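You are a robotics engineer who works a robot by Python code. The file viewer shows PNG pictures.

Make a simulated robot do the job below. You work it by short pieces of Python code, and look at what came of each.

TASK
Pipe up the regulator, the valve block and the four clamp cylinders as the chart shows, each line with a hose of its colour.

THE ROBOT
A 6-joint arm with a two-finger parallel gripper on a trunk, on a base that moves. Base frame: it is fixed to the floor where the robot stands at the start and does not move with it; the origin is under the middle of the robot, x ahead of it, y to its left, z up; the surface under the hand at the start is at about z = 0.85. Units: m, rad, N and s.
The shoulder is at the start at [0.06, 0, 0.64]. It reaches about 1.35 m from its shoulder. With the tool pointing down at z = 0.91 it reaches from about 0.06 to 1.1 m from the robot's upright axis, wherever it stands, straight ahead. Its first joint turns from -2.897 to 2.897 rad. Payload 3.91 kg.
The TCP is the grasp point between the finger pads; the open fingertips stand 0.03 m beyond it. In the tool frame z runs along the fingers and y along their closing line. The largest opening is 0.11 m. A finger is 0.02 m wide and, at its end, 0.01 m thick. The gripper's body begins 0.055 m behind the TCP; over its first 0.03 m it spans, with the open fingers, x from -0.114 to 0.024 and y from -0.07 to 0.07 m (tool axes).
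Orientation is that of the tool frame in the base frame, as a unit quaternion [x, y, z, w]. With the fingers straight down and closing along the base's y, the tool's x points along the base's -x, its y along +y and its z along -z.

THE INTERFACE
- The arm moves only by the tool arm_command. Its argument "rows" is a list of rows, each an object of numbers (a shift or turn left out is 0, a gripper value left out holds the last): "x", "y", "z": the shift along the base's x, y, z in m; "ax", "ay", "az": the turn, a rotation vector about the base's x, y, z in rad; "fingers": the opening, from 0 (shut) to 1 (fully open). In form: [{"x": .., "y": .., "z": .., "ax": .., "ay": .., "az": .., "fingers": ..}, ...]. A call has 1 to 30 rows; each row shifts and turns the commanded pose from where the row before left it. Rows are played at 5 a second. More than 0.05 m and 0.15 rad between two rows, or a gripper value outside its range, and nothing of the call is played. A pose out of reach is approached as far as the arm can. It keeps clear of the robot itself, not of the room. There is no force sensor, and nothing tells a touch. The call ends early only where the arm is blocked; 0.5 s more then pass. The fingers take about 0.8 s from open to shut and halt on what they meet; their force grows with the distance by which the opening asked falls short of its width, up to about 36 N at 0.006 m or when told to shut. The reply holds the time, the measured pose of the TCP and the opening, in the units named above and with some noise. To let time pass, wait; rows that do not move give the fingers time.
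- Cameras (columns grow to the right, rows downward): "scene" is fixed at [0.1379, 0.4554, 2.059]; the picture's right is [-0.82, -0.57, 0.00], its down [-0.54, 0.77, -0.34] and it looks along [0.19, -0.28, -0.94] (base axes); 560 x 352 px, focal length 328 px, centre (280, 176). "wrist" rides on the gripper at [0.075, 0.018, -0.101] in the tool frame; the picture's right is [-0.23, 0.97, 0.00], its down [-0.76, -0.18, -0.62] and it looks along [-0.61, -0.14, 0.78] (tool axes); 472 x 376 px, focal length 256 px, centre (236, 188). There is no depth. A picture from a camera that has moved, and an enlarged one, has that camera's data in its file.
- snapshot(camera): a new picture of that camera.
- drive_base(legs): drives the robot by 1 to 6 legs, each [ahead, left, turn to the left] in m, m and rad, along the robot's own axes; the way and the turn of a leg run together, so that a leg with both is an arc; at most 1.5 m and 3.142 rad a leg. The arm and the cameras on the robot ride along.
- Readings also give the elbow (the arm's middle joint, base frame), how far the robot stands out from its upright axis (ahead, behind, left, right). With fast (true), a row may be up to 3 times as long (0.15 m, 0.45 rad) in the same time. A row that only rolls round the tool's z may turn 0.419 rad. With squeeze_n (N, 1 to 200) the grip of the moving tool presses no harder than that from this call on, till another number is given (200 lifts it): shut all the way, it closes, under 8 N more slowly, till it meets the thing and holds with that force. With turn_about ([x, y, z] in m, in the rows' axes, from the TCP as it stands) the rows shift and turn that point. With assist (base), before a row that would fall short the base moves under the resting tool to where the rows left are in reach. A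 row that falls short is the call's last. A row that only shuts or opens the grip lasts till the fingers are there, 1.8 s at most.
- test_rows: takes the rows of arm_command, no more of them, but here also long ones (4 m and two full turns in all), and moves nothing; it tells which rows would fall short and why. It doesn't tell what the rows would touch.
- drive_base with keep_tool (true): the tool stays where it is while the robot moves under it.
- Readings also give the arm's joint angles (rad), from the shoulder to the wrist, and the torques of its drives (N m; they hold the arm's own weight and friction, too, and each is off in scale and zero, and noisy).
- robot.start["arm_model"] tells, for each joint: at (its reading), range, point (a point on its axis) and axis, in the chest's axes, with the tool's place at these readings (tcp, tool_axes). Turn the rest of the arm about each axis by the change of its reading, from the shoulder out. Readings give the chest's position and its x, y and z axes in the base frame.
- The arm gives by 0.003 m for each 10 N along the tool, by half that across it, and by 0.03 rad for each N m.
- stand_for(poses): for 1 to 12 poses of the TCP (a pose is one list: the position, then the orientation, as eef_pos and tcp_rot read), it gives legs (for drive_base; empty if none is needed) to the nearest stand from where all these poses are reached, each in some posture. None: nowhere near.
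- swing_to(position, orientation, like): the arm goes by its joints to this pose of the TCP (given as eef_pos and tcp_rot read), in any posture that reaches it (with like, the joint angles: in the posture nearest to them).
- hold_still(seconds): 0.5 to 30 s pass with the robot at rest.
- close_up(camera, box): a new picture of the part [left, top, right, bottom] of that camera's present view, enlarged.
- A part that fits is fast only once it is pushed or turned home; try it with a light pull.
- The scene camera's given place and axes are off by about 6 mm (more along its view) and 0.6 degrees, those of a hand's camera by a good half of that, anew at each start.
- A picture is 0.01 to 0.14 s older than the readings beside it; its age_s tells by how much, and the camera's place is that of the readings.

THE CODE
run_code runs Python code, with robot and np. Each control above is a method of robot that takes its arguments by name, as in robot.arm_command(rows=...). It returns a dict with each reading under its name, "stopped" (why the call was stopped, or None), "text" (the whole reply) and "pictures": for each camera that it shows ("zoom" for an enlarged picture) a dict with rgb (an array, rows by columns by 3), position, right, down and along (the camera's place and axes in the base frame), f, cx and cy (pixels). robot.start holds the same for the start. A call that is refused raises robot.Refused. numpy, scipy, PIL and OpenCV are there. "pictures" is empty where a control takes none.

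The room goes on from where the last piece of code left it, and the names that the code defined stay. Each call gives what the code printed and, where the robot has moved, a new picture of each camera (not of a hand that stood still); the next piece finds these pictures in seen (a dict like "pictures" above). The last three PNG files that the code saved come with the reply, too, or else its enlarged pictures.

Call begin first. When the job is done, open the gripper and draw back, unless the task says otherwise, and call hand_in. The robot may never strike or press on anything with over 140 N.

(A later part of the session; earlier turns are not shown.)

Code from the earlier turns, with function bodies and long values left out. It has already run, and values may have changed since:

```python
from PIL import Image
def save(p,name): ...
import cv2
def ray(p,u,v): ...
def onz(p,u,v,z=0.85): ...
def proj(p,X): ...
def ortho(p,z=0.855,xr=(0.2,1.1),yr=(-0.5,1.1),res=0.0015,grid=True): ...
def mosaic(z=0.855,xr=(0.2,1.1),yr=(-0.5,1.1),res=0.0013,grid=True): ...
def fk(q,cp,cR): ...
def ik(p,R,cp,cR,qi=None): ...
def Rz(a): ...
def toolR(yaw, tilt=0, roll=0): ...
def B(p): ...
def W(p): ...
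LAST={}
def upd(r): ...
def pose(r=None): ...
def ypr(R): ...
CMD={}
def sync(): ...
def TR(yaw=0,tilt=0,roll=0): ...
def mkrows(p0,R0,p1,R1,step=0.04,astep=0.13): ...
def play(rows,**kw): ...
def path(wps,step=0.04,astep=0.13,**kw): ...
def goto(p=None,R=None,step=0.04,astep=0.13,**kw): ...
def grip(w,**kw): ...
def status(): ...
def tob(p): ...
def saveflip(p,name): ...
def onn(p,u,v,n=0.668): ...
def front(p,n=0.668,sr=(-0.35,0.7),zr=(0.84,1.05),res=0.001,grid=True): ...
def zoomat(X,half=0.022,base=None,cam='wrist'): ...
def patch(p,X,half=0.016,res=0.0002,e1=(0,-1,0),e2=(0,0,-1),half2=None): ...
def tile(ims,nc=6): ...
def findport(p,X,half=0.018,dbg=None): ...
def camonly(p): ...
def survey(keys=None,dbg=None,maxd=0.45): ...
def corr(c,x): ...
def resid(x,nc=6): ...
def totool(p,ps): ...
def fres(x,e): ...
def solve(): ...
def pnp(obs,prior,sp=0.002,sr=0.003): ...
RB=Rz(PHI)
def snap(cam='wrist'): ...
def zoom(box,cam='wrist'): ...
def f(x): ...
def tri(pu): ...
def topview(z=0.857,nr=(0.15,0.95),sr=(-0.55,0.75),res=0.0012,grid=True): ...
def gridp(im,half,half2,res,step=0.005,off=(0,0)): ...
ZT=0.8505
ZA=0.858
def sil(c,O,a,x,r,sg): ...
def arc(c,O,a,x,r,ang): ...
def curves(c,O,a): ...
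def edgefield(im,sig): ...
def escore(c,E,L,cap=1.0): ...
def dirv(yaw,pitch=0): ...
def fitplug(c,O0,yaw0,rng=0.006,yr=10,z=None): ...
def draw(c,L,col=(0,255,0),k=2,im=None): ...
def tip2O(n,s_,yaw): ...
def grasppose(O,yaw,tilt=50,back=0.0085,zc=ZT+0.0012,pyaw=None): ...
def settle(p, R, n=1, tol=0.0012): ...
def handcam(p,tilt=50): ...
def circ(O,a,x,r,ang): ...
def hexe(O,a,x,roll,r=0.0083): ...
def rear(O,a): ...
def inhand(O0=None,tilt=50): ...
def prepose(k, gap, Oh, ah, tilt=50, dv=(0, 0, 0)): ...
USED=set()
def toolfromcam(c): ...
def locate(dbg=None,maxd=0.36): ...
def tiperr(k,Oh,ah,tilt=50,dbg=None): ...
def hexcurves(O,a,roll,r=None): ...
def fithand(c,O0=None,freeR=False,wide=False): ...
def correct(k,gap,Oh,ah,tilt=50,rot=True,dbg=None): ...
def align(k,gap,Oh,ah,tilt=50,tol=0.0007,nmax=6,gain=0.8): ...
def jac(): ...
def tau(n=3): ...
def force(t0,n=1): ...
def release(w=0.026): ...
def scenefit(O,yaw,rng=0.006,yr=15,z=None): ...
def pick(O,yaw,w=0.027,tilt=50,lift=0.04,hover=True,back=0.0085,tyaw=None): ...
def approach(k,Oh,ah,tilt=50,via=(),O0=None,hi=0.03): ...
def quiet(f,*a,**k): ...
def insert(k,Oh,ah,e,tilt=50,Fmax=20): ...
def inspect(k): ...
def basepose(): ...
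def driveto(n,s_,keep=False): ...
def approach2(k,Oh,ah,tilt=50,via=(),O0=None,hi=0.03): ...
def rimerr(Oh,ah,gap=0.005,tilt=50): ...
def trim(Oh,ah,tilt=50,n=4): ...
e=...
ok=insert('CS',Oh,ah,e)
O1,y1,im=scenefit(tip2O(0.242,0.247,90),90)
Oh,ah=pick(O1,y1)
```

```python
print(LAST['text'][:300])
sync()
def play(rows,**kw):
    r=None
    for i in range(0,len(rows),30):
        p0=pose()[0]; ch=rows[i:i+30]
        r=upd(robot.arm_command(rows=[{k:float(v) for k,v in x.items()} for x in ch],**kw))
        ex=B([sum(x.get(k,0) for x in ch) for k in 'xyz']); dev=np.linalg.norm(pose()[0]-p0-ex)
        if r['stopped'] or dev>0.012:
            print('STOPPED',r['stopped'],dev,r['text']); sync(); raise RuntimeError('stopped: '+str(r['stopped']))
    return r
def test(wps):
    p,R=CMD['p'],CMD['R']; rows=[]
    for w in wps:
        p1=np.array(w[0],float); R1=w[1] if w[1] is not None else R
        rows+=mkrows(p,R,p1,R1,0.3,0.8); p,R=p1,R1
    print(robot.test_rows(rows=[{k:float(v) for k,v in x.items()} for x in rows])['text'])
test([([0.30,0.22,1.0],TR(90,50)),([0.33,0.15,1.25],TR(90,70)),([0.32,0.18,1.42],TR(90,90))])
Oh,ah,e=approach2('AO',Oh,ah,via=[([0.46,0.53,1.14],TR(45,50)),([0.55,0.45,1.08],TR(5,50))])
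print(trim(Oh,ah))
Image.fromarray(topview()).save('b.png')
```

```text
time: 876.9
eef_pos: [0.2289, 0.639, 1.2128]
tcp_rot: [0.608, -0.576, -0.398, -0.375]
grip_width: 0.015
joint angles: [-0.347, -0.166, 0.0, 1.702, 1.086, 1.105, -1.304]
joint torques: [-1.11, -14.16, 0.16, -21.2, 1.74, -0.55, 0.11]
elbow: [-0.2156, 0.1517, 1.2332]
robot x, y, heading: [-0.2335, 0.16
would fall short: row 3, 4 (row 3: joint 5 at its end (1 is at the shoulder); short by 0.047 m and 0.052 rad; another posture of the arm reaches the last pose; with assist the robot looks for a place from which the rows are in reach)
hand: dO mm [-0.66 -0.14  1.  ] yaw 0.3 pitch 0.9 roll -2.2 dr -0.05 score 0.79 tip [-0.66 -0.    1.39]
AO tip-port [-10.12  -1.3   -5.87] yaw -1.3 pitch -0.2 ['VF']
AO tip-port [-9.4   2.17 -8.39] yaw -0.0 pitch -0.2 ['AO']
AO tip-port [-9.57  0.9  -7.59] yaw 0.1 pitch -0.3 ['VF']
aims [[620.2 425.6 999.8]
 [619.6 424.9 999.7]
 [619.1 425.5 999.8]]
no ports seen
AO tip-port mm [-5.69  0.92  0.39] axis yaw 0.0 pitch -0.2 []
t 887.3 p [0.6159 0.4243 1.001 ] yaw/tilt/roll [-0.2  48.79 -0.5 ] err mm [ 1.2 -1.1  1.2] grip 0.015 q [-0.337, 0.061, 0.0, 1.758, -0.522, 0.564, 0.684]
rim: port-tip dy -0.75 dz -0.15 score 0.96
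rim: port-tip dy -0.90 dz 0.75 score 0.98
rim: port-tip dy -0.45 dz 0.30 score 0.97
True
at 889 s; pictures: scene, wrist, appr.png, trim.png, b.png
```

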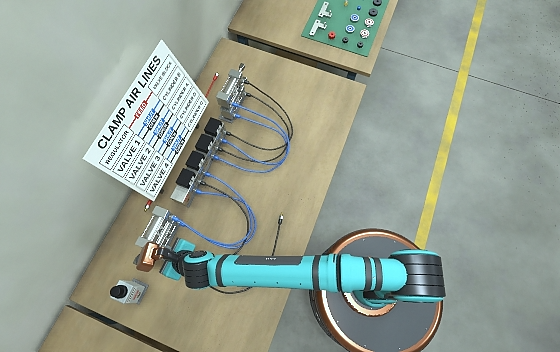

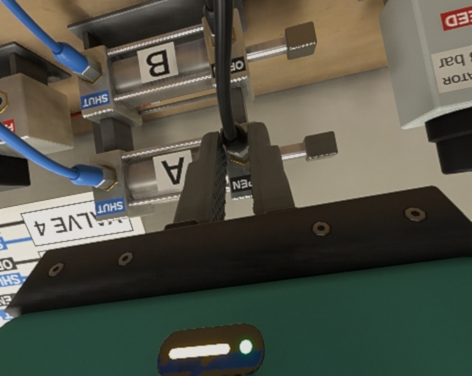

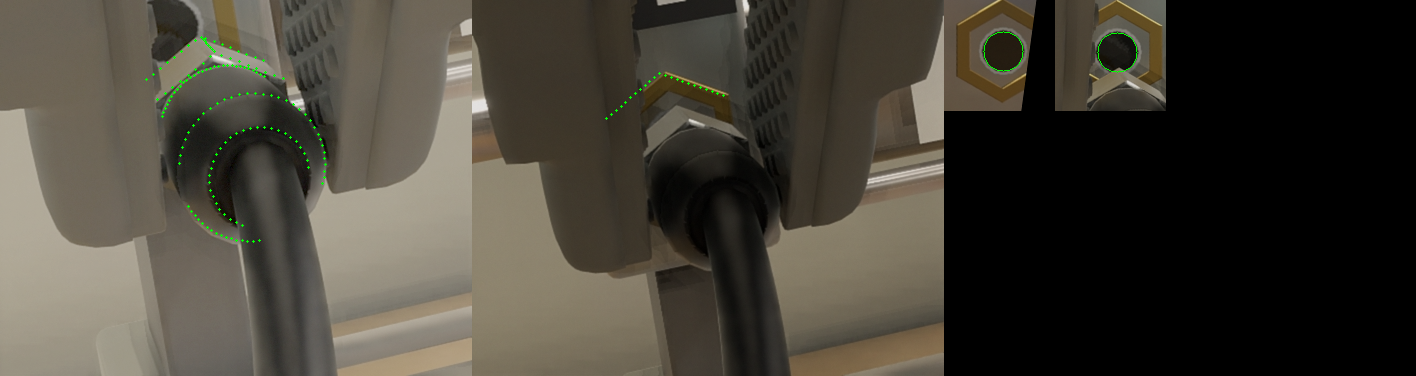

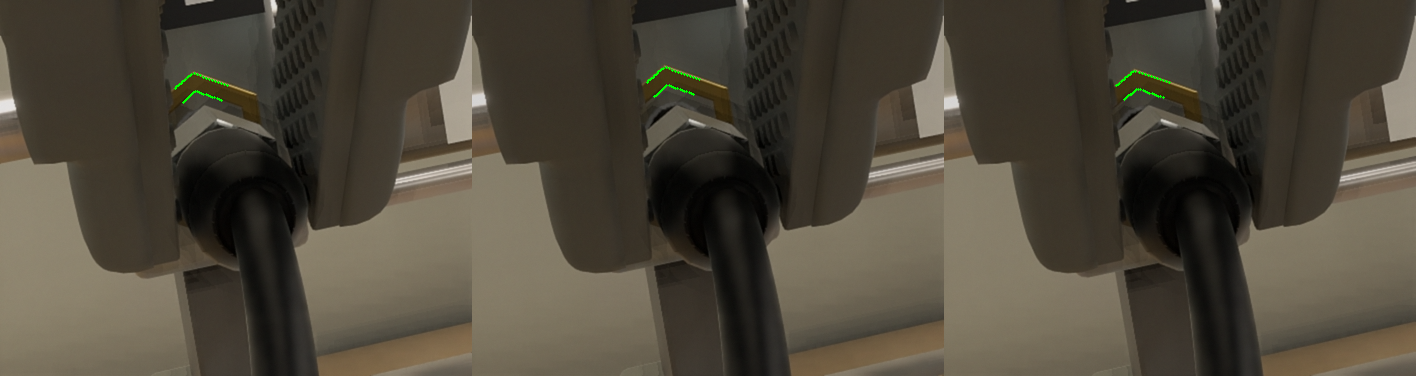

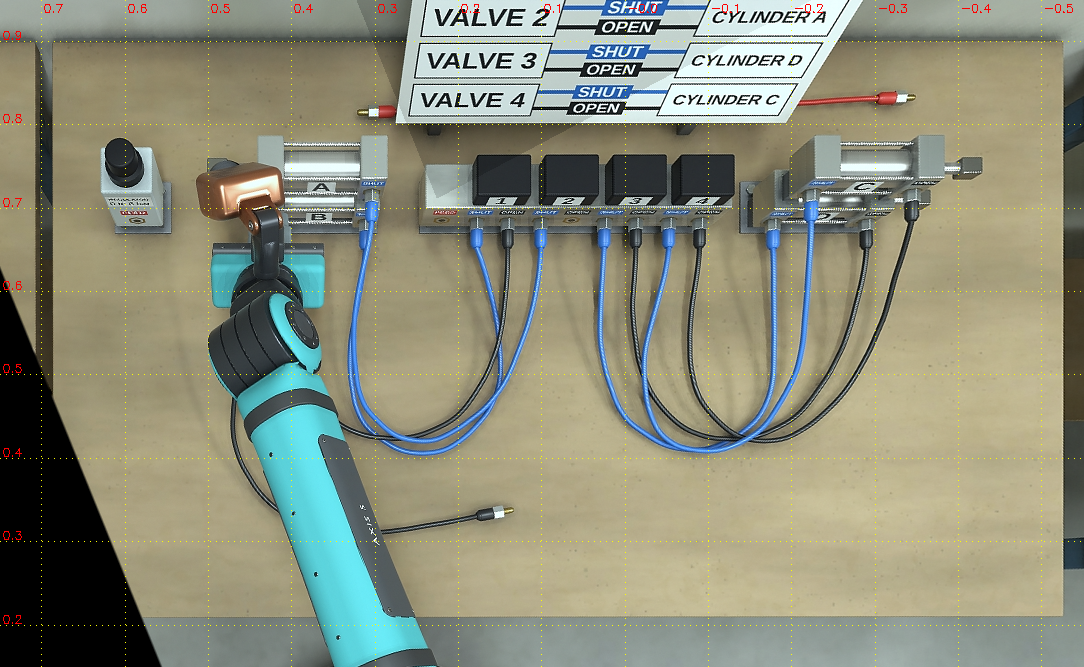

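```python
ok=insert('AO',Oh,ah,e)
if ok:
    release(0.024); USED.add('AO'); inspect('AO')
    goto([0.46,0.42,1.14]); goto([0.36,0.36,1.10],TR(-70,50))
    O1,y1,im=scenefit([0.334,0.159,ZA],-80)
    Image.fromarray(im).save('b.png')
```

```text
cmd   8.0  F [0.1 0.6 0.3]  tip [2.5 0.2 0.7] yaw 0.0 pitch -0.2
  cmd  12.0  F [2.2 0.2 3.2]  tip [ 6.4 -0.2  0.3] yaw -0.1 pitch -0.5
  cmd  15.0  F [ 6.  -0.1  1.4]  tip [ 6.9 -0.2  0.2] yaw 0.0 pitch -0.5
  cmd  18.0  F [10.6  0.1  1.1]  tip [ 7.9 -1.3 -1.4] yaw -0.1 pitch -0.7
  cmd  21.0  F [9.5 0.1 0.6]  tip [11.9 -0.6  1.1] yaw 0.0 pitch -0.7
  cmd  23.0  F [11.6  0.4  0.6]  tip [14.2 -0.1  1.4] yaw -0.1 pitch -0.9
  cmd  25.0  F [16.9 -0.1  1.4]  tip [12.3 -0.4  0.1] yaw 0.1 pitch -0.9
  cmd  27.0  F [21.2  0.4  2.4]  tip [13.5  1.6 -1. ] yaw 0.0 pitch -1.3
  cmd  20.2  F [ 0.4 -3.2 -0.4]  tip [12.7 -0.6  1. ] yaw 0.3 pitch -0.2
  cmd  18.7  F [-7.7 -2.1  1.2]  tip [12.3  0.4  0.8] yaw 0.3 pitch -0.0
  cmd  20.7  F [-1.  -2.4 -1.1]  tip [12.3  0.3  0.7] yaw 0.3 pitch -0.0
AO NOT SURE
at 903 s; pictures: scene, wrist, 3184_zoom.png, 3188_zoom.png, 3192_zoom.png
```

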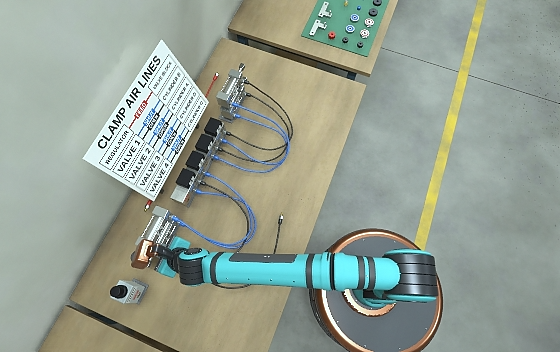

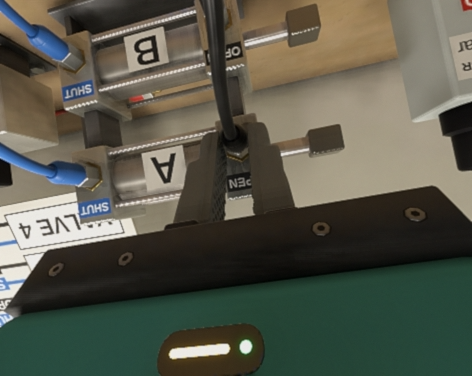

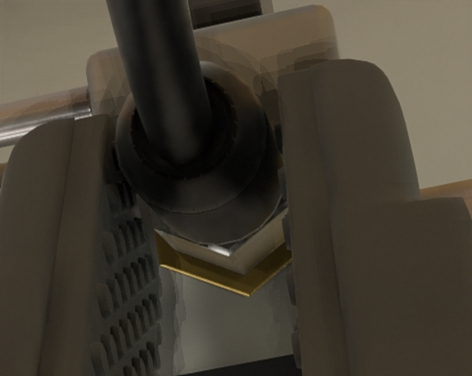

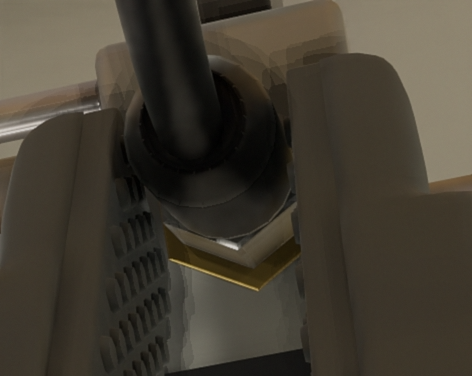

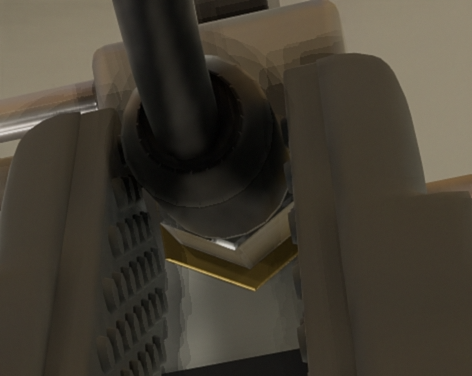

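```python
def repull(box=[120,130,200,200]):
    t0=tau(); a=zoom(box); goto(CMD['p']-[0.003,0,0]); F=force(t0,2); b=zoom(box); goto(CMD['p']+[0.003,0,0])
    ga,gb=[cv2.cvtColor(np.asarray(x['rgb']).astype(np.uint8),cv2.COLOR_RGB2GRAY).astype(np.float32) for x in(a,b)]
    sh=cv2.phaseCorrelate(ga,gb,cv2.createHanningWindow(ga.shape[::-1],cv2.CV_32F))
    print('pull',F.round(1),'picture shift px',np.round(sh[0],2),'mm per px',round(0.16/a['f']*1000,3))
repull()
```

```text
pull [-7.9  0.3 -0.5] picture shift px [0.49 0.66] mm per px 0.116
at 906 s; pictures: scene, wrist, 3197_zoom.png, 3201_zoom.png
```

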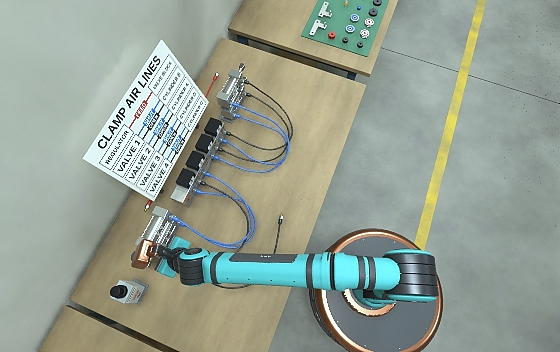

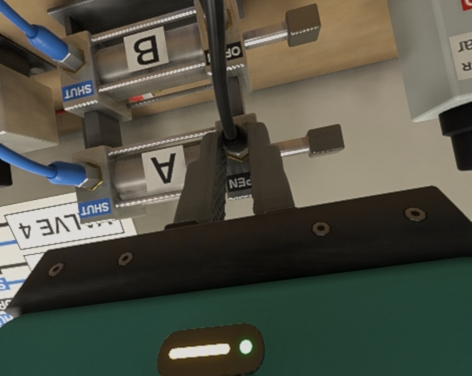

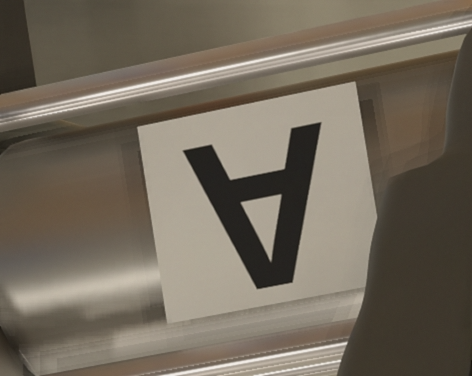

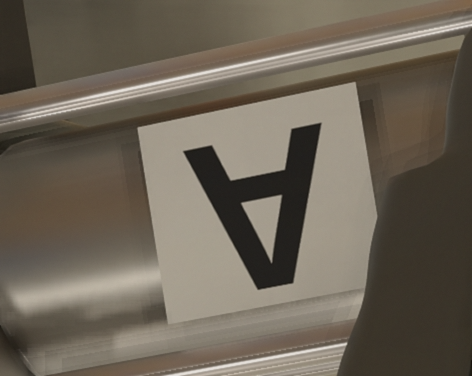

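```python
release(0.024); USED.add('AO'); inspect('AO')
goto([0.46,0.42,1.14]); goto([0.36,0.34,1.10],TR(-70,50))
O1,y1,im=scenefit([0.334,0.159,ZA],-80)
Oh,ah=pick(O1,y1); status()
Oh,ah,e=approach2('2O',Oh,ah,via=[([0.36,0.14,1.08],TR(-70,50)),([0.47,0.05,1.10],TR(-30,50)),([0.56,0.07,1.02],TR(0,50))])
print(trim(Oh,ah))
Image.fromarray(topview()).save('b.png')
```

```text
scene [0.3343 0.1594 0.858 ] -79.0 0.95
offset [ 0.1 -0.2  2.3] final [ 0.5 -0.3 -0. ]
grip 0.015
grip 0.015
hand: dO mm [-0.43  0.17  0.18] yaw 1.0 pitch -1.6 roll 4.0 dr -0.00 score 0.84 tip [-0.44  0.61 -0.52]
t 920.8 p [0.3294 0.185  0.919 ] yaw/tilt/roll [-79.18  49.94  -0.37] err mm [-0.   0.9  2.6] grip 0.015 q [-0.274, -0.199, 0.0, 2.187, -0.888, 1.379, 1.95]
hand: dO mm [-0.32 -0.08  0.11] yaw 0.0 pitch -1.2 roll -0.5 dr 0.02 score 0.85 tip [-0.33 -0.07 -0.4 ]
no ports seen
2O tip-port [-10.42  -0.12  -5.72] yaw -1.4 pitch 0.4 []
2O tip-port [-10.02   1.5   -8.89] yaw 0.1 pitch 0.3 ['2O']
no ports seen
2O tip-port [-9.74 -0.19 -7.81] yaw -0.0 pitch 0.4 []
aims [[620.2  77.7 919.2]]
no ports seen
2O tip-port mm [-5.57  0.3  -0.31] axis yaw 0.2 pitch 0.2 []
t 931.1 p [0.6143 0.077  0.9196] yaw/tilt/roll [-2.000e-02  5.123e+01 -3.500e-01] err mm [-0.9 -0.8  0.4] grip 0.015 q [0.239, 0.052, 0.0, 1.936, 0.59, 0.318, -0.716]
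rim: port-tip dy 0.15 dz 0.60 score 0.95
True
at 931 s; pictures: scene, wrist, appr.png, trim.png, b.png
```

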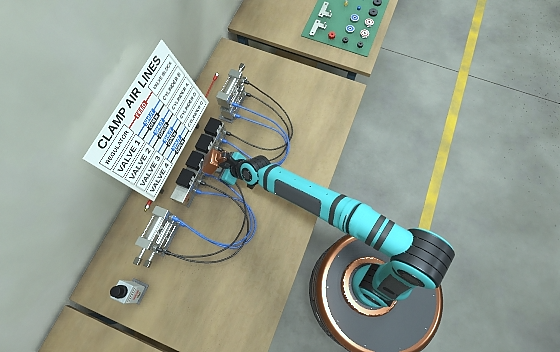

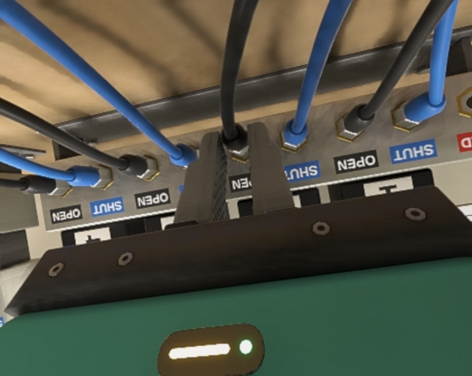

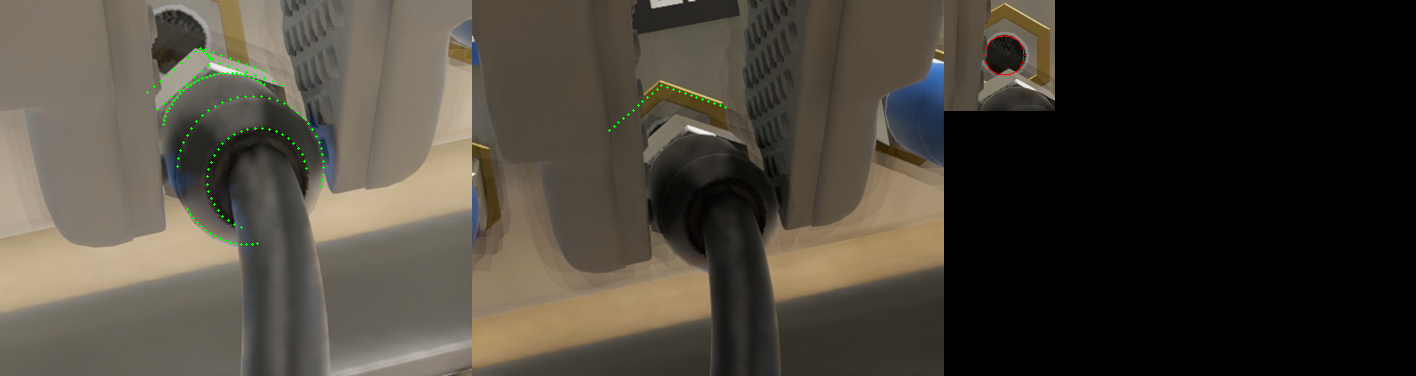

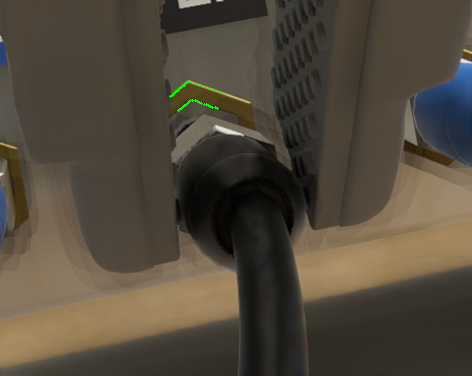

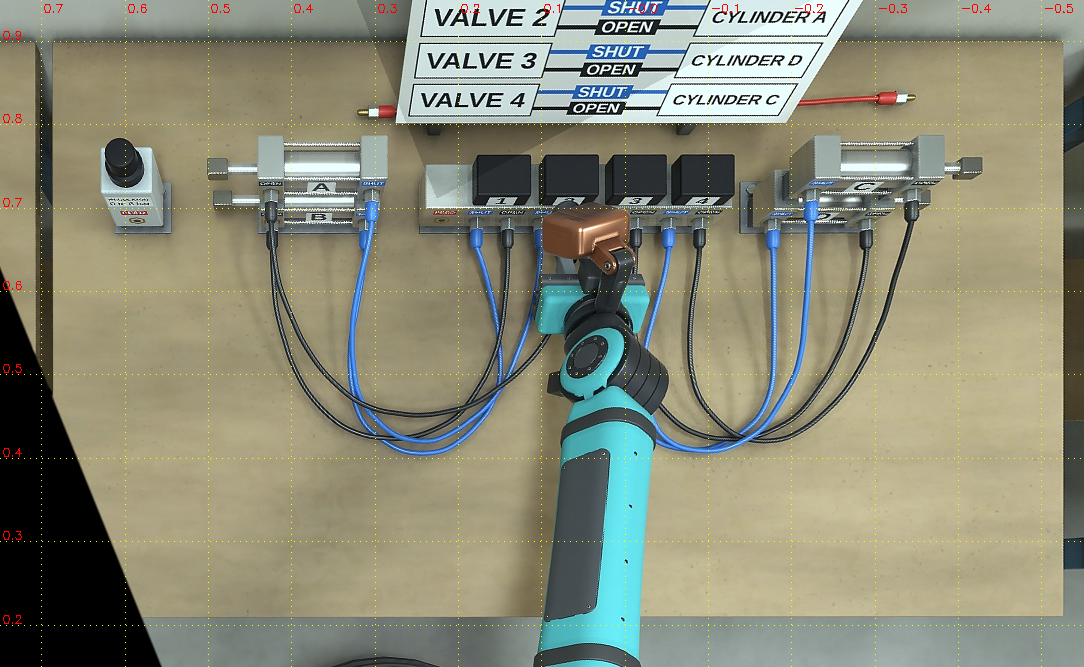

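```python
goto(CMD['p']+[0,0,0.0004])
ok=insert('2O',Oh,ah,e)
repull([330,130,420,190])
```

```text
cmd   8.0  F [ 1.7 -0.3  1.7]  tip [2.1 0.4 1.7] yaw 0.1 pitch 0.1
  cmd  12.0  F [ 2.2 -0.1  2.1]  tip [ 5.6 -0.3  0.1] yaw 0.1 pitch -0.1
  cmd  15.0  F [ 7.5 -0.7  0.8]  tip [6.9 0.6 0.6] yaw 0.2 pitch -0.2
  cmd  18.0  F [13.9 -1.6  1.6]  tip [ 7.5  0.8 -0.1] yaw 0.3 pitch -0.5
  cmd  21.0  F [11.2 -0.7  2.6]  tip [11.7  0.9  0.8] yaw 0.1 pitch -0.4
  cmd  23.0  F [18.7 -2.3  2.8]  tip [13.2 -0.2  1.4] yaw 0.2 pitch -0.6
  cmd  25.0  F [23.6 -2.   3.2]  tip [12.2 -0.1  0.3] yaw 0.2 pitch -0.8
  cmd  17.6  F [ 0.6 -2.1  0.8]  tip [13.2  0.1  0.8] yaw 0.2 pitch 0.1
  cmd  16.1  F [-7.8 -0.9  0.5]  tip [12.6  0.8  0.6] yaw 0.1 pitch 0.4
  cmd  18.0  F [ 0.3 -1.2  2.9]  tip [11.7  1.1  1.1] yaw 0.2 pitch 0.0
2O HOLDS
pull [-7.   0.8 -2.3] picture shift px [-0.62  1.16] mm per px 0.119
at 946 s; pictures: scene, wrist, 3302_zoom.png, 3306_zoom.png, 3310_zoom.png
```

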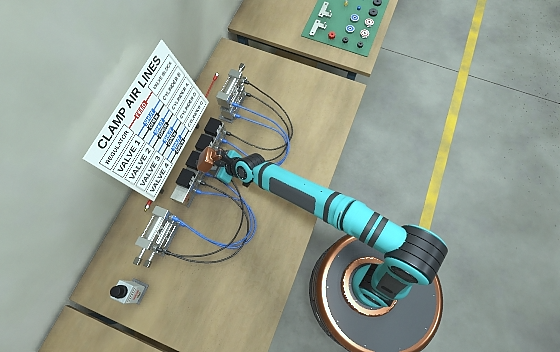

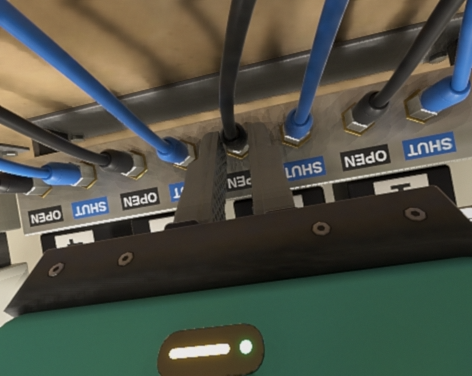

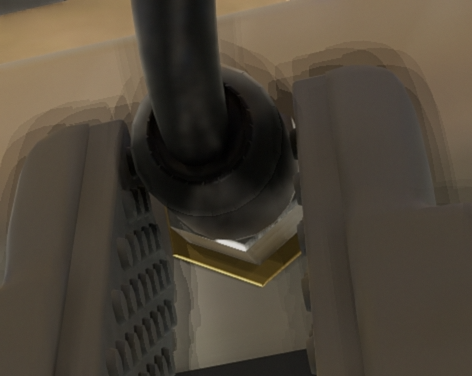

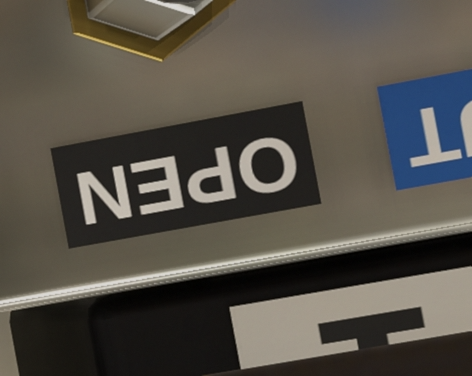

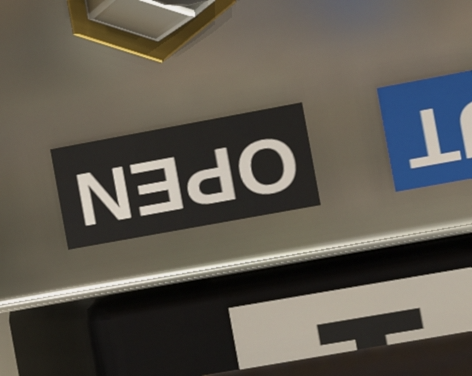

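```python
release(0.021); USED.add('2O'); inspect('2O')
goto([0.45,0.10,1.12]); goto([0.40,0.15,1.15],TR(-20,40))
Image.fromarray(topview(nr=(0.0,1.0),sr=(-1.2,0.0),res=0.0013)).save('a.png')
O1,y1,im=scenefit(tip2O(0.831,-0.347,-87),-87)
Image.fromarray(im).save('b.png')
```

```text
scene [ 0.8323 -0.3211  0.858 ] -88.8 0.82
at 952 s; pictures: scene, wrist, insp.png, a.png, b.png
```

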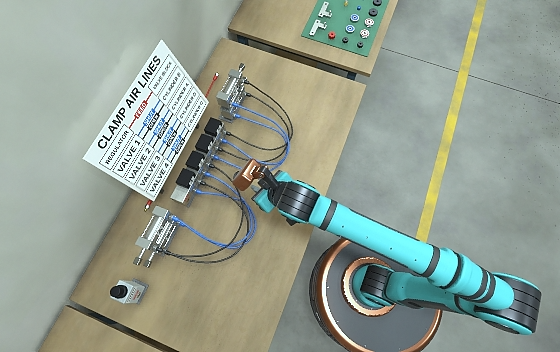

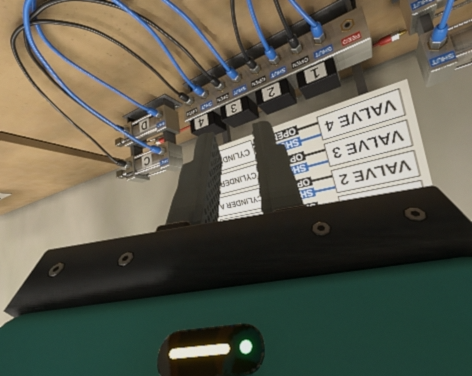

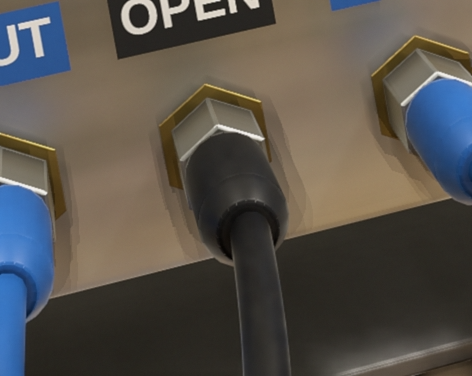

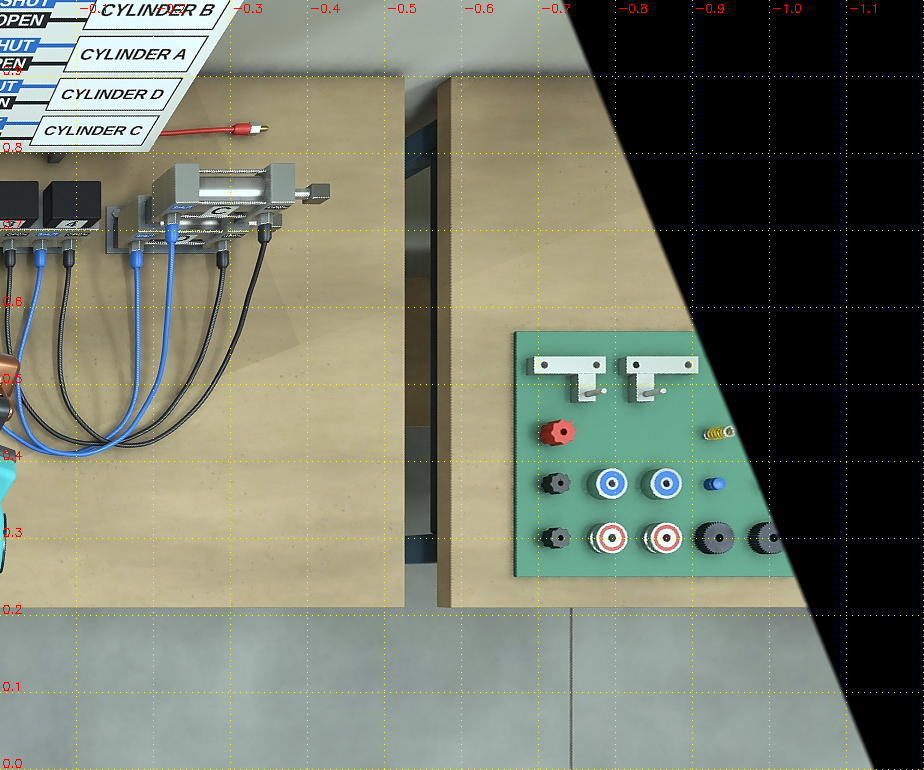

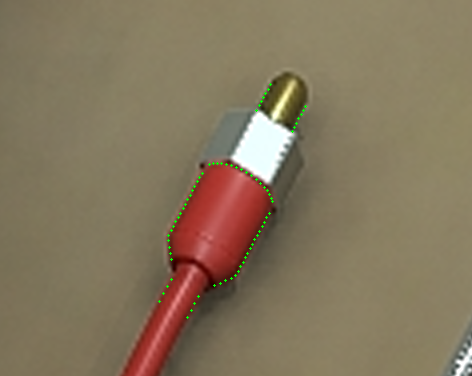

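```python
goto([0.42,0.2,1.18],TR(-60,40))
driveto(-0.17,-0.48)
goto([0.62,-0.55,1.12],TR(-80,35)); status()
w1=snap()
im=ortho(w1,0.851,(0.2,1.0),(-1.8,-0.6),0.0015); Image.fromarray(im).save('a.png')
saveflip(zoom([100,20,400,240]),'b.png')
```

```text
base [-0.16  -0.479  0.014]
t 960.6 p [ 0.6163 -0.5504  1.122 ] yaw/tilt/roll [-80.19  34.88  -0.15] err mm [-3.7 -0.4  2. ] grip 0.0208 q [-0.042, 0.183, 0.0, 1.328, -0.602, 1.552, 1.443]
at 961 s; pictures: scene, wrist, a.png, b.png
```

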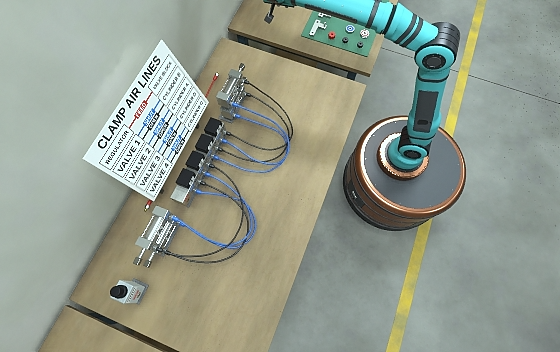

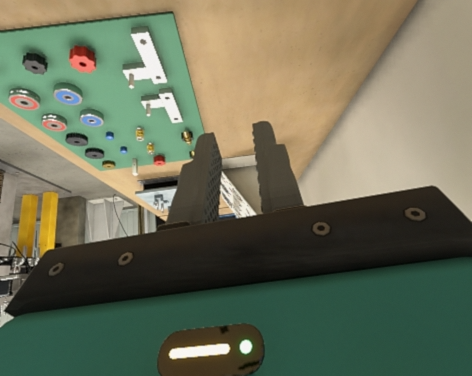

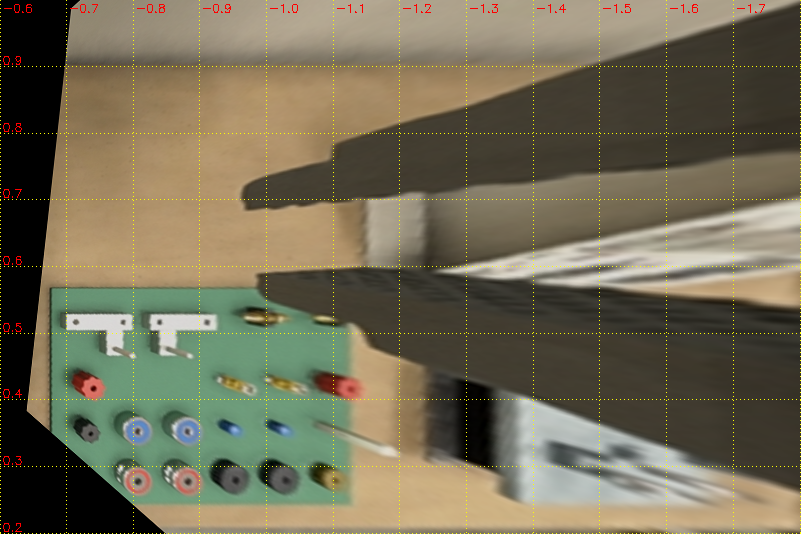

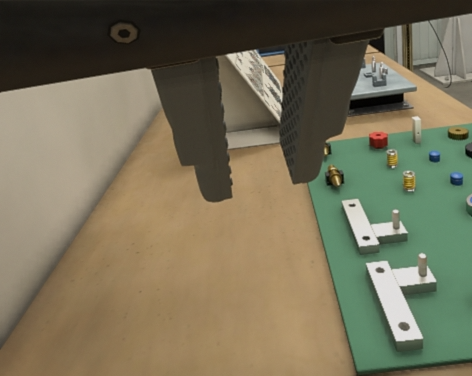

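```python
Ored,yred=O1.copy(),y1
pr,Rr=grasppose(Ored,66,45,pyaw=yred,back=0.001,zc=ZT+0.0015)
cpb=B(LAST['chest position']); cRb=RB.T@np.array(LAST['chest axes']).T
GP=np.array([[x,y,z] for x in(-0.026,0.026) for y in(-0.057,0.057) for z in(-0.055,-0.105)]+[[x,y,z] for x in(-0.115,-0.06) for y in(-0.017,0.067) for z in(-0.04,-0.14)]+[[x,y,z] for x in(0.06,0.097) for y in(0,0.033) for z in(-0.097,-0.13)])
def chk(p,R,qi=None):
    q,e=ik(np.array(p,float),R,cpb,cRb,qi); _,_,P=fk(q,cpb,cRb)
    a,b=P[1],P[3]; d=(b-a); dd=d[[0,2]]/np.linalg.norm(d[[0,2]]); w=np.array([0.21,0.82])-a[[0,2]]
    G=np.array(p)+GP@R.T
    print(np.round(p,3),'q',q.round(2),'err',round(e,4),'edge',round(w[0]*dd[1]-w[1]*dd[0],3),'wrist',P[5].round(3),'grip n max',G[:,0].max().round(3),'z min',G[:,2].min().round(3)); return q
WP=[([0.60,-0.50,1.15],TR(20,40)),([0.76,-0.40,1.05],Rr),(pr+[0,0,0.04],Rr),(pr,Rr),([0.80,-0.56,0.93],TR(70,45)),([0.73,-0.80,1.10],TR(70,45)),([0.68,-0.84,1.22],TR(70,45)),([0.58,-0.62,1.36],TR(70,45)),([0.50,-0.46,1.48],TR(70,45)),([0.33,-0.35,1.52],TR(80,45))]
q=None
for p_,R_ in WP: q=chk(p_,R_,q)
test(WP)
```

```text
[ 0.6  -0.5   1.15] q [ 0.14 -0.01  0.    1.54  0.35  1.01 -0.57] err 0.0 edge 0.3 wrist [ 0.476 -0.545  1.307] grip n max 0.664 z min 1.162
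[ 0.76 -0.4   1.05] q [ 0.09  0.37  0.    1.26  0.77  1.29 -1.36] err 0.0 edge 0.205 wrist [ 0.701 -0.532  1.195] grip n max 0.804 z min 1.05
[ 0.826 -0.333  0.92 ] q [ 0.01  0.5   0.    1.29  0.8   1.12 -1.42] err 0.0 edge 0.164 wrist [ 0.768 -0.465  1.065] grip n max 0.87 z min 0.92
[ 0.826 -0.333  0.88 ] q [ 0.01  0.51  0.    1.34  0.82  1.07 -1.48] err 0.0 edge 0.16 wrist [ 0.768 -0.465  1.025] grip n max 0.87 z min 0.88
[ 0.8  -0.56  0.93] q [ 0.27  0.52  0.    1.24  0.8   1.37 -1.64] err 0.0 edge 0.162 wrist [ 0.75  -0.696  1.075] grip n max 0.847 z min 0.93
[ 0.73 -0.8   1.1 ] q [ 0.55  0.61  0.    0.77  0.8   1.83 -1.57] err 0.0 edge 0.15 wrist [ 0.68  -0.936  1.245] grip n max 0.777 z min 1.1
[ 0.68 -0.84  1.22] q [ 0.62  0.81  0.    0.16  0.96  2.14 -1.26] err 0.0016 edge 0.093 wrist [ 0.629 -0.976  1.364] grip n max 0.727 z min 1.22
[ 0.58 -0.62  1.36] q [ 0.44  0.35  0.    0.67  0.89  1.99 -1.21] err 0.0 edge 0.219 wrist [ 0.53  -0.756  1.505] grip n max 0.627 z min 1.36
[ 0.5  -0.46  1.48] q [ 0.23  0.32  0.    0.42  0.91  2.05 -0.85] err 0.0 edge 0.22 wrist [ 0.45  -0.596  1.625] grip n max 0.547 z min 1.48
[ 0.33 -0.35  1.52] q [ 0.06  0.04  0.    0.71  0.91  2.05 -0.86] err 0.0 edge 0.289 wrist [ 0.305 -0.493  1.665] grip n max 0.383 z min 1.52
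would fall short: row 11, 12, 13, 14 (row 11: joint 5 at its end (1 is at the shoulder); short by 0.044 m and 0.0 rad; no clear posture reaches the last pose from here; it does with the base 0.212 m ahead and -0.212 to the left; it does with the tool turned by [0.192, -0.122, -0.14] rad about the base axes; with assist the robot looks for a place from which the rows are in reach)
at 961 s; pictures: scene, wrist
```

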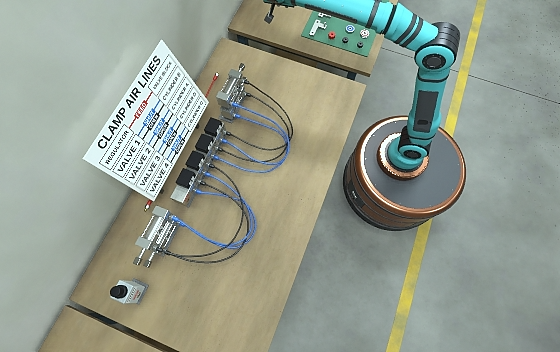

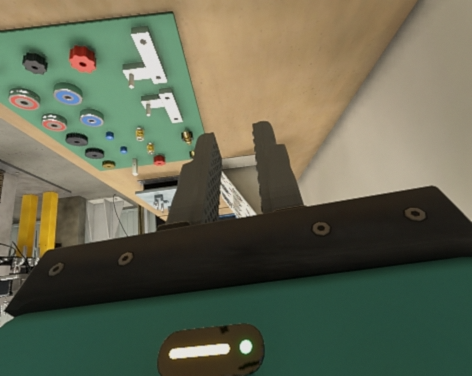

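```python
WP=[([0.60,-0.50,1.15],TR(20,40)),([0.76,-0.40,1.05],Rr),(pr+[0,0,0.04],Rr),(pr,Rr),([0.80,-0.56,0.93],TR(66,45)),([0.74,-0.80,1.08],TR(50,45)),([0.69,-0.85,1.20],TR(35,45)),([0.60,-0.62,1.36],TR(30,45)),([0.50,-0.47,1.48],TR(30,45)),([0.30,-0.38,1.52],TR(40,45))]
q=None
for p_,R_ in WP: q=chk(p_,R_,q)
test(WP)
grip(0.036)
path([([0.58,-0.52,1.15],TR(-30,40)),WP[0],WP[1],(pr+[-0.008,-0.015,0.045],Rr,0.02)],step=0.03,astep=0.1); status()
z=zoomat(Ored,half=0.03)
Image.fromarray(tile([draw(z,curves(z,Ored,dirv(yred)),k=1)[::-1,::-1],zoomat(pose()[0]+[-0.03,-0.03,0.05],half=0.16,cam='scene')['rgb']],2)).save('a.png')
```

```text
[ 0.6  -0.5   1.15] q [ 0.14 -0.01  0.    1.54  0.35  1.01 -0.57] err 0.0 edge 0.3 wrist [ 0.476 -0.545  1.307] grip n max 0.664 z min 1.162
[ 0.76 -0.4   1.05] q [ 0.09  0.37  0.    1.26  0.77  1.29 -1.36] err 0.0 edge 0.205 wrist [ 0.701 -0.532  1.195] grip n max 0.804 z min 1.05
[ 0.826 -0.333  0.92 ] q [ 0.01  0.5   0.    1.29  0.8   1.12 -1.42] err 0.0 edge 0.164 wrist [ 0.768 -0.465  1.065] grip n max 0.87 z min 0.92
[ 0.826 -0.333  0.88 ] q [ 0.01  0.51  0.    1.34  0.82  1.07 -1.48] err 0.0 edge 0.16 wrist [ 0.768 -0.465  1.025] grip n max 0.87 z min 0.88
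[ 0.8  -0.56  0.93] q [ 0.27  0.5   0.    1.27  0.81  1.31 -1.6 ] err 0.0 edge 0.168 wrist [ 0.741 -0.692  1.075] grip n max 0.844 z min 0.93
[ 0.74 -0.8   1.08] q [ 0.54  0.5   0.    1.    0.77  1.5  -1.4 ] err 0.0 edge 0.185 wrist [ 0.647 -0.911  1.225] grip n max 0.787 z min 1.08
[ 0.69 -0.85  1.2 ] q [ 0.61  0.45  0.    0.85  0.73  1.52 -1.13] err 0.0 edge 0.204 wrist [ 0.571 -0.933  1.345] grip n max 0.743 z min 1.2
[ 0.6  -0.62  1.36] q [ 0.38  0.18  0.    0.93  0.58  1.49 -0.77] err 0.0 edge 0.262 wrist [ 0.474 -0.692  1.505] grip n max 0.654 z min 1.36
[ 0.5  -0.47  1.48] q [ 0.16  0.1   0.    0.75  0.46  1.62 -0.48] err 0.0 edge 0.277 wrist [ 0.374 -0.542  1.625] grip n max 0.554 z min 1.48
[ 0.3  -0.38  1.52] q [ 0.02 -0.16  0.    0.91  0.48  1.72 -0.46] err 0.0 edge 0.326 wrist [ 0.189 -0.473  1.665] grip n max 0.352 z min 1.52
every row is in reach
t 969.2 p [ 0.8176 -0.3474  0.9255] yaw/tilt/roll [65.92 45.01  0.3 ] err mm [-0.9  0.5  0.2] grip 0.0358 q [0.023, 0.475, 0.0, 1.306, 0.801, 1.133, -1.428]
at 969 s; pictures: scene, wrist, a.png
```

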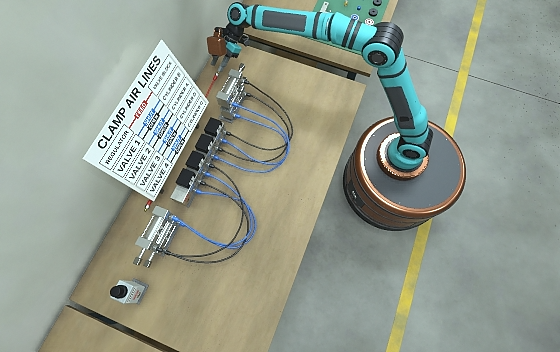

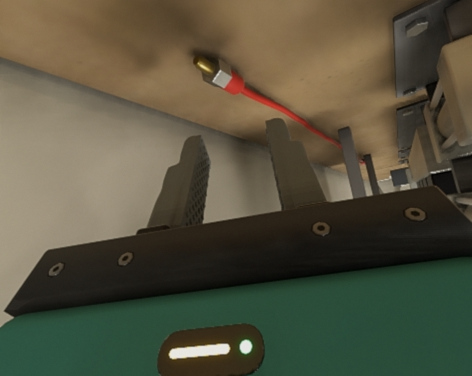

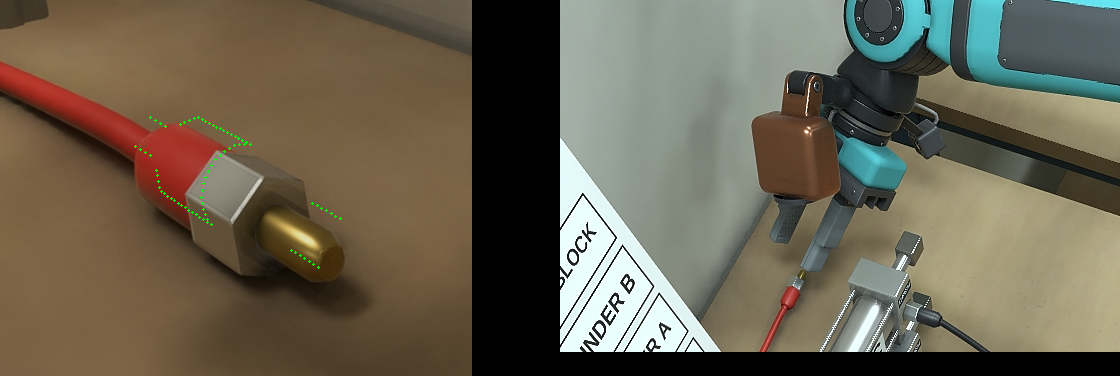

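```python
pr2=pr+[-0.0025,0,0]
path([(pr2+[-0.001,-0.002,0.015],Rr,0.015),(pr2+[0,0,0.005],Rr,0.01)]); status()
e_=pose()[0]-CMD['p']; goto(pr2-[0,0,0.7*e_[2]]); status()
ims=[zoom([150,60,330,200])['rgb'][::-1,::-1]]
grip(0,squeeze_n=200); status()
goto(CMD['p']+[0,-0.01,0.025],step=0.01); status()
ims.append(zoom([150,60,330,200])['rgb'][::-1,::-1])
Image.fromarray(tile(ims,2)).save('a.png')
```

```text
t 971.1 p [ 0.8245 -0.3325  0.8853] yaw/tilt/roll [65.92 45.01  0.3 ] err mm [0.5 0.5 0. ] grip 0.0358 q [0.003, 0.499, 0.0, 1.344, 0.82, 1.077, -1.464]
t 971.7 p [ 0.8239 -0.3318  0.881 ] yaw/tilt/roll [65.92 45.01  0.3 ] err mm [-0.1  1.2  0.7] grip 0.0358 q [0.005, 0.501, 0.0, 1.349, 0.824, 1.073, -1.471]
t 972.7 p [ 0.8236 -0.3322  0.881 ] yaw/tilt/roll [65.95 45.08  0.38] err mm [-0.4  0.8  0.7] grip 0.0146 q [0.005, 0.501, 0.0, 1.349, 0.824, 1.075, -1.47]
t 973.9 p [ 0.8228 -0.3433  0.9064] yaw/tilt/roll [65.95 45.08  0.38] err mm [-1.2 -0.3  1.1] grip 0.0146 q [0.016, 0.49, 0.0, 1.318, 0.808, 1.11, -1.443]
at 974 s; pictures: scene, wrist, a.png
```

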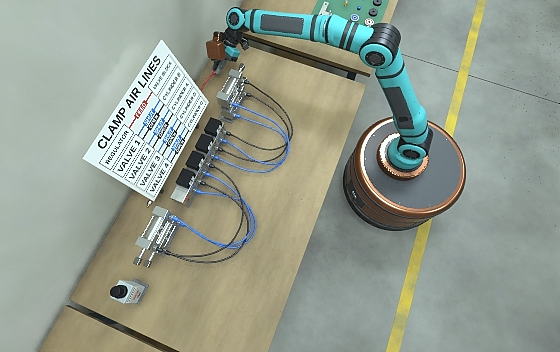

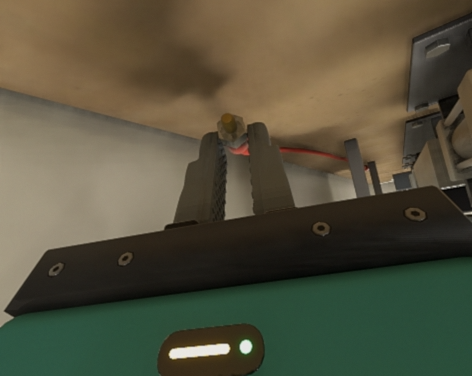

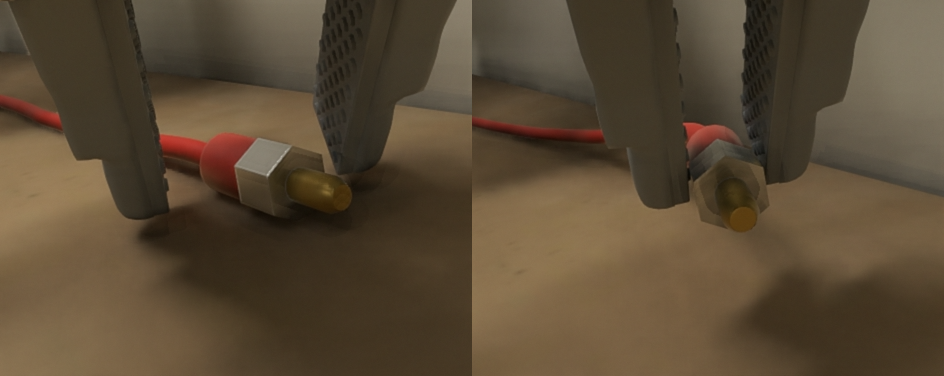

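```python
W2=[([0.82,-0.56,0.93],TR(66,45),0.02),([0.81,-0.76,1.0],TR(55,45),0.02)]
q=None
for p_,R_,_ in W2: q=chk(p_,R_,q)
test(W2)
path(W2[:1]); status(); Image.fromarray(topview(nr=(0.6,0.95),sr=(-0.8,0.45))).save('a.png')
path(W2[1:]); status(); Image.fromarray(topview(nr=(0.6,0.95),sr=(-0.8,0.45))).save('b.png')
saveflip(zoom([220,60,420,220]),'c.png')
```

```text
[ 0.82 -0.56  0.93] q [ 0.26  0.54  0.    1.21  0.8   1.32 -1.58] err 0.0 edge 0.156 wrist [ 0.761 -0.692  1.075] grip n max 0.864 z min 0.93
[ 0.81 -0.76  1.  ] q [ 0.47  0.61  0.    0.97  0.78  1.46 -1.47] err 0.0 edge 0.147 wrist [ 0.727 -0.879  1.145] grip n max 0.854 z min 1.0
every row is in reach
t 976.7 p [ 0.8216 -0.5578  0.9309] yaw/tilt/roll [65.95 45.08  0.38] err mm [1.6 2.2 0.9] grip 0.0146 q [0.26, 0.532, 0.0, 1.206, 0.801, 1.332, -1.567]
t 980.2 p [ 0.8107 -0.7573  1.0007] yaw/tilt/roll [55.31 45.36  0.25] err mm [0.7 2.7 0.7] grip 0.0146 q [0.466, 0.592, 0.0, 0.981, 0.785, 1.456, -1.463]
at 980 s; pictures: scene, wrist, a.png, b.png, c.png
```

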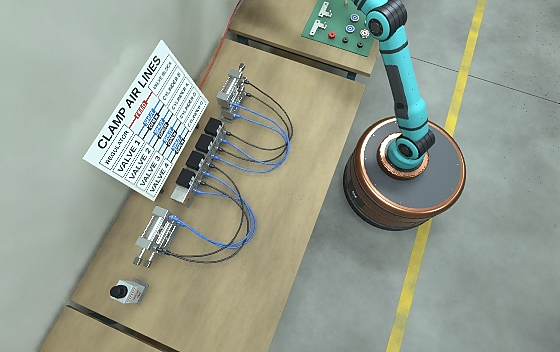

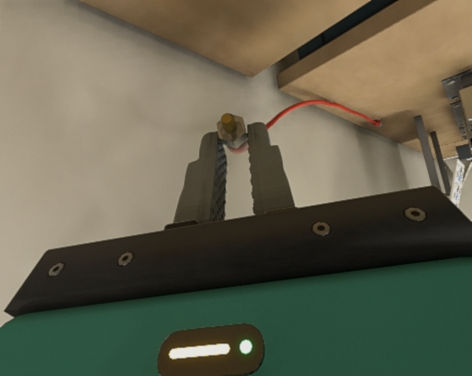

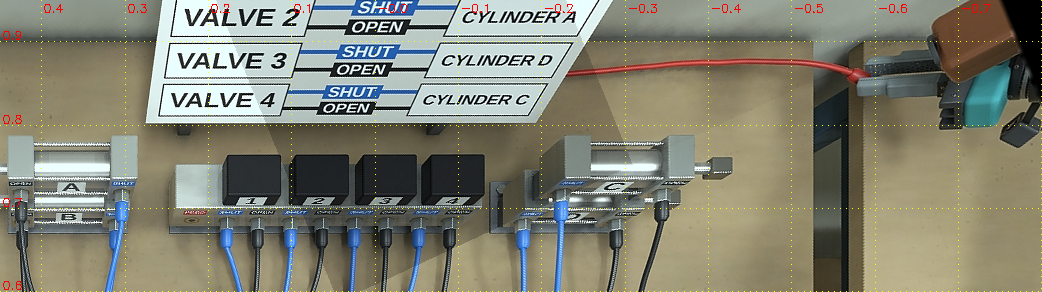

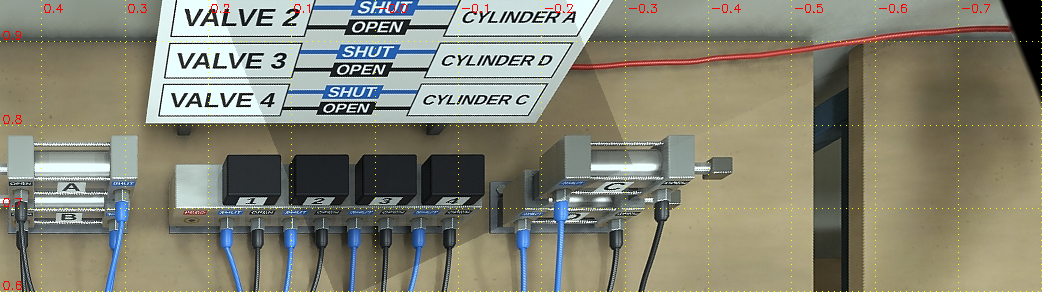

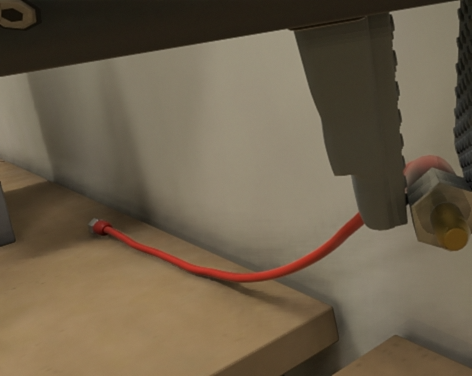

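```python
path([([0.70,-0.85,1.20],TR(38,45),0.02)],astep=0.06); status(); Image.fromarray(topview(nr=(0.4,0.95),sr=(-0.8,0.1))).save('a.png')
path([([0.62,-0.66,1.36],TR(30,45),0.018)],astep=0.06); status(); Image.fromarray(topview(nr=(0.4,0.95),sr=(-0.8,0.1))).save('b.png')
```

```text
t 983.3 p [ 0.7022 -0.8477  1.2028] yaw/tilt/roll [38.09 44.89  0.47] err mm [2.2 2.3 2.8] grip 0.0146 q [0.606, 0.487, 0.0, 0.775, 0.74, 1.58, -1.133]
t 986.8 p [ 0.6245 -0.6581  1.3614] yaw/tilt/roll [30.34 44.67  0.38] err mm [4.5 1.9 1.4] grip 0.0146 q [0.419, 0.258, 0.0, 0.799, 0.604, 1.553, -0.773]
at 987 s; pictures: scene, wrist, a.png, b.png
```

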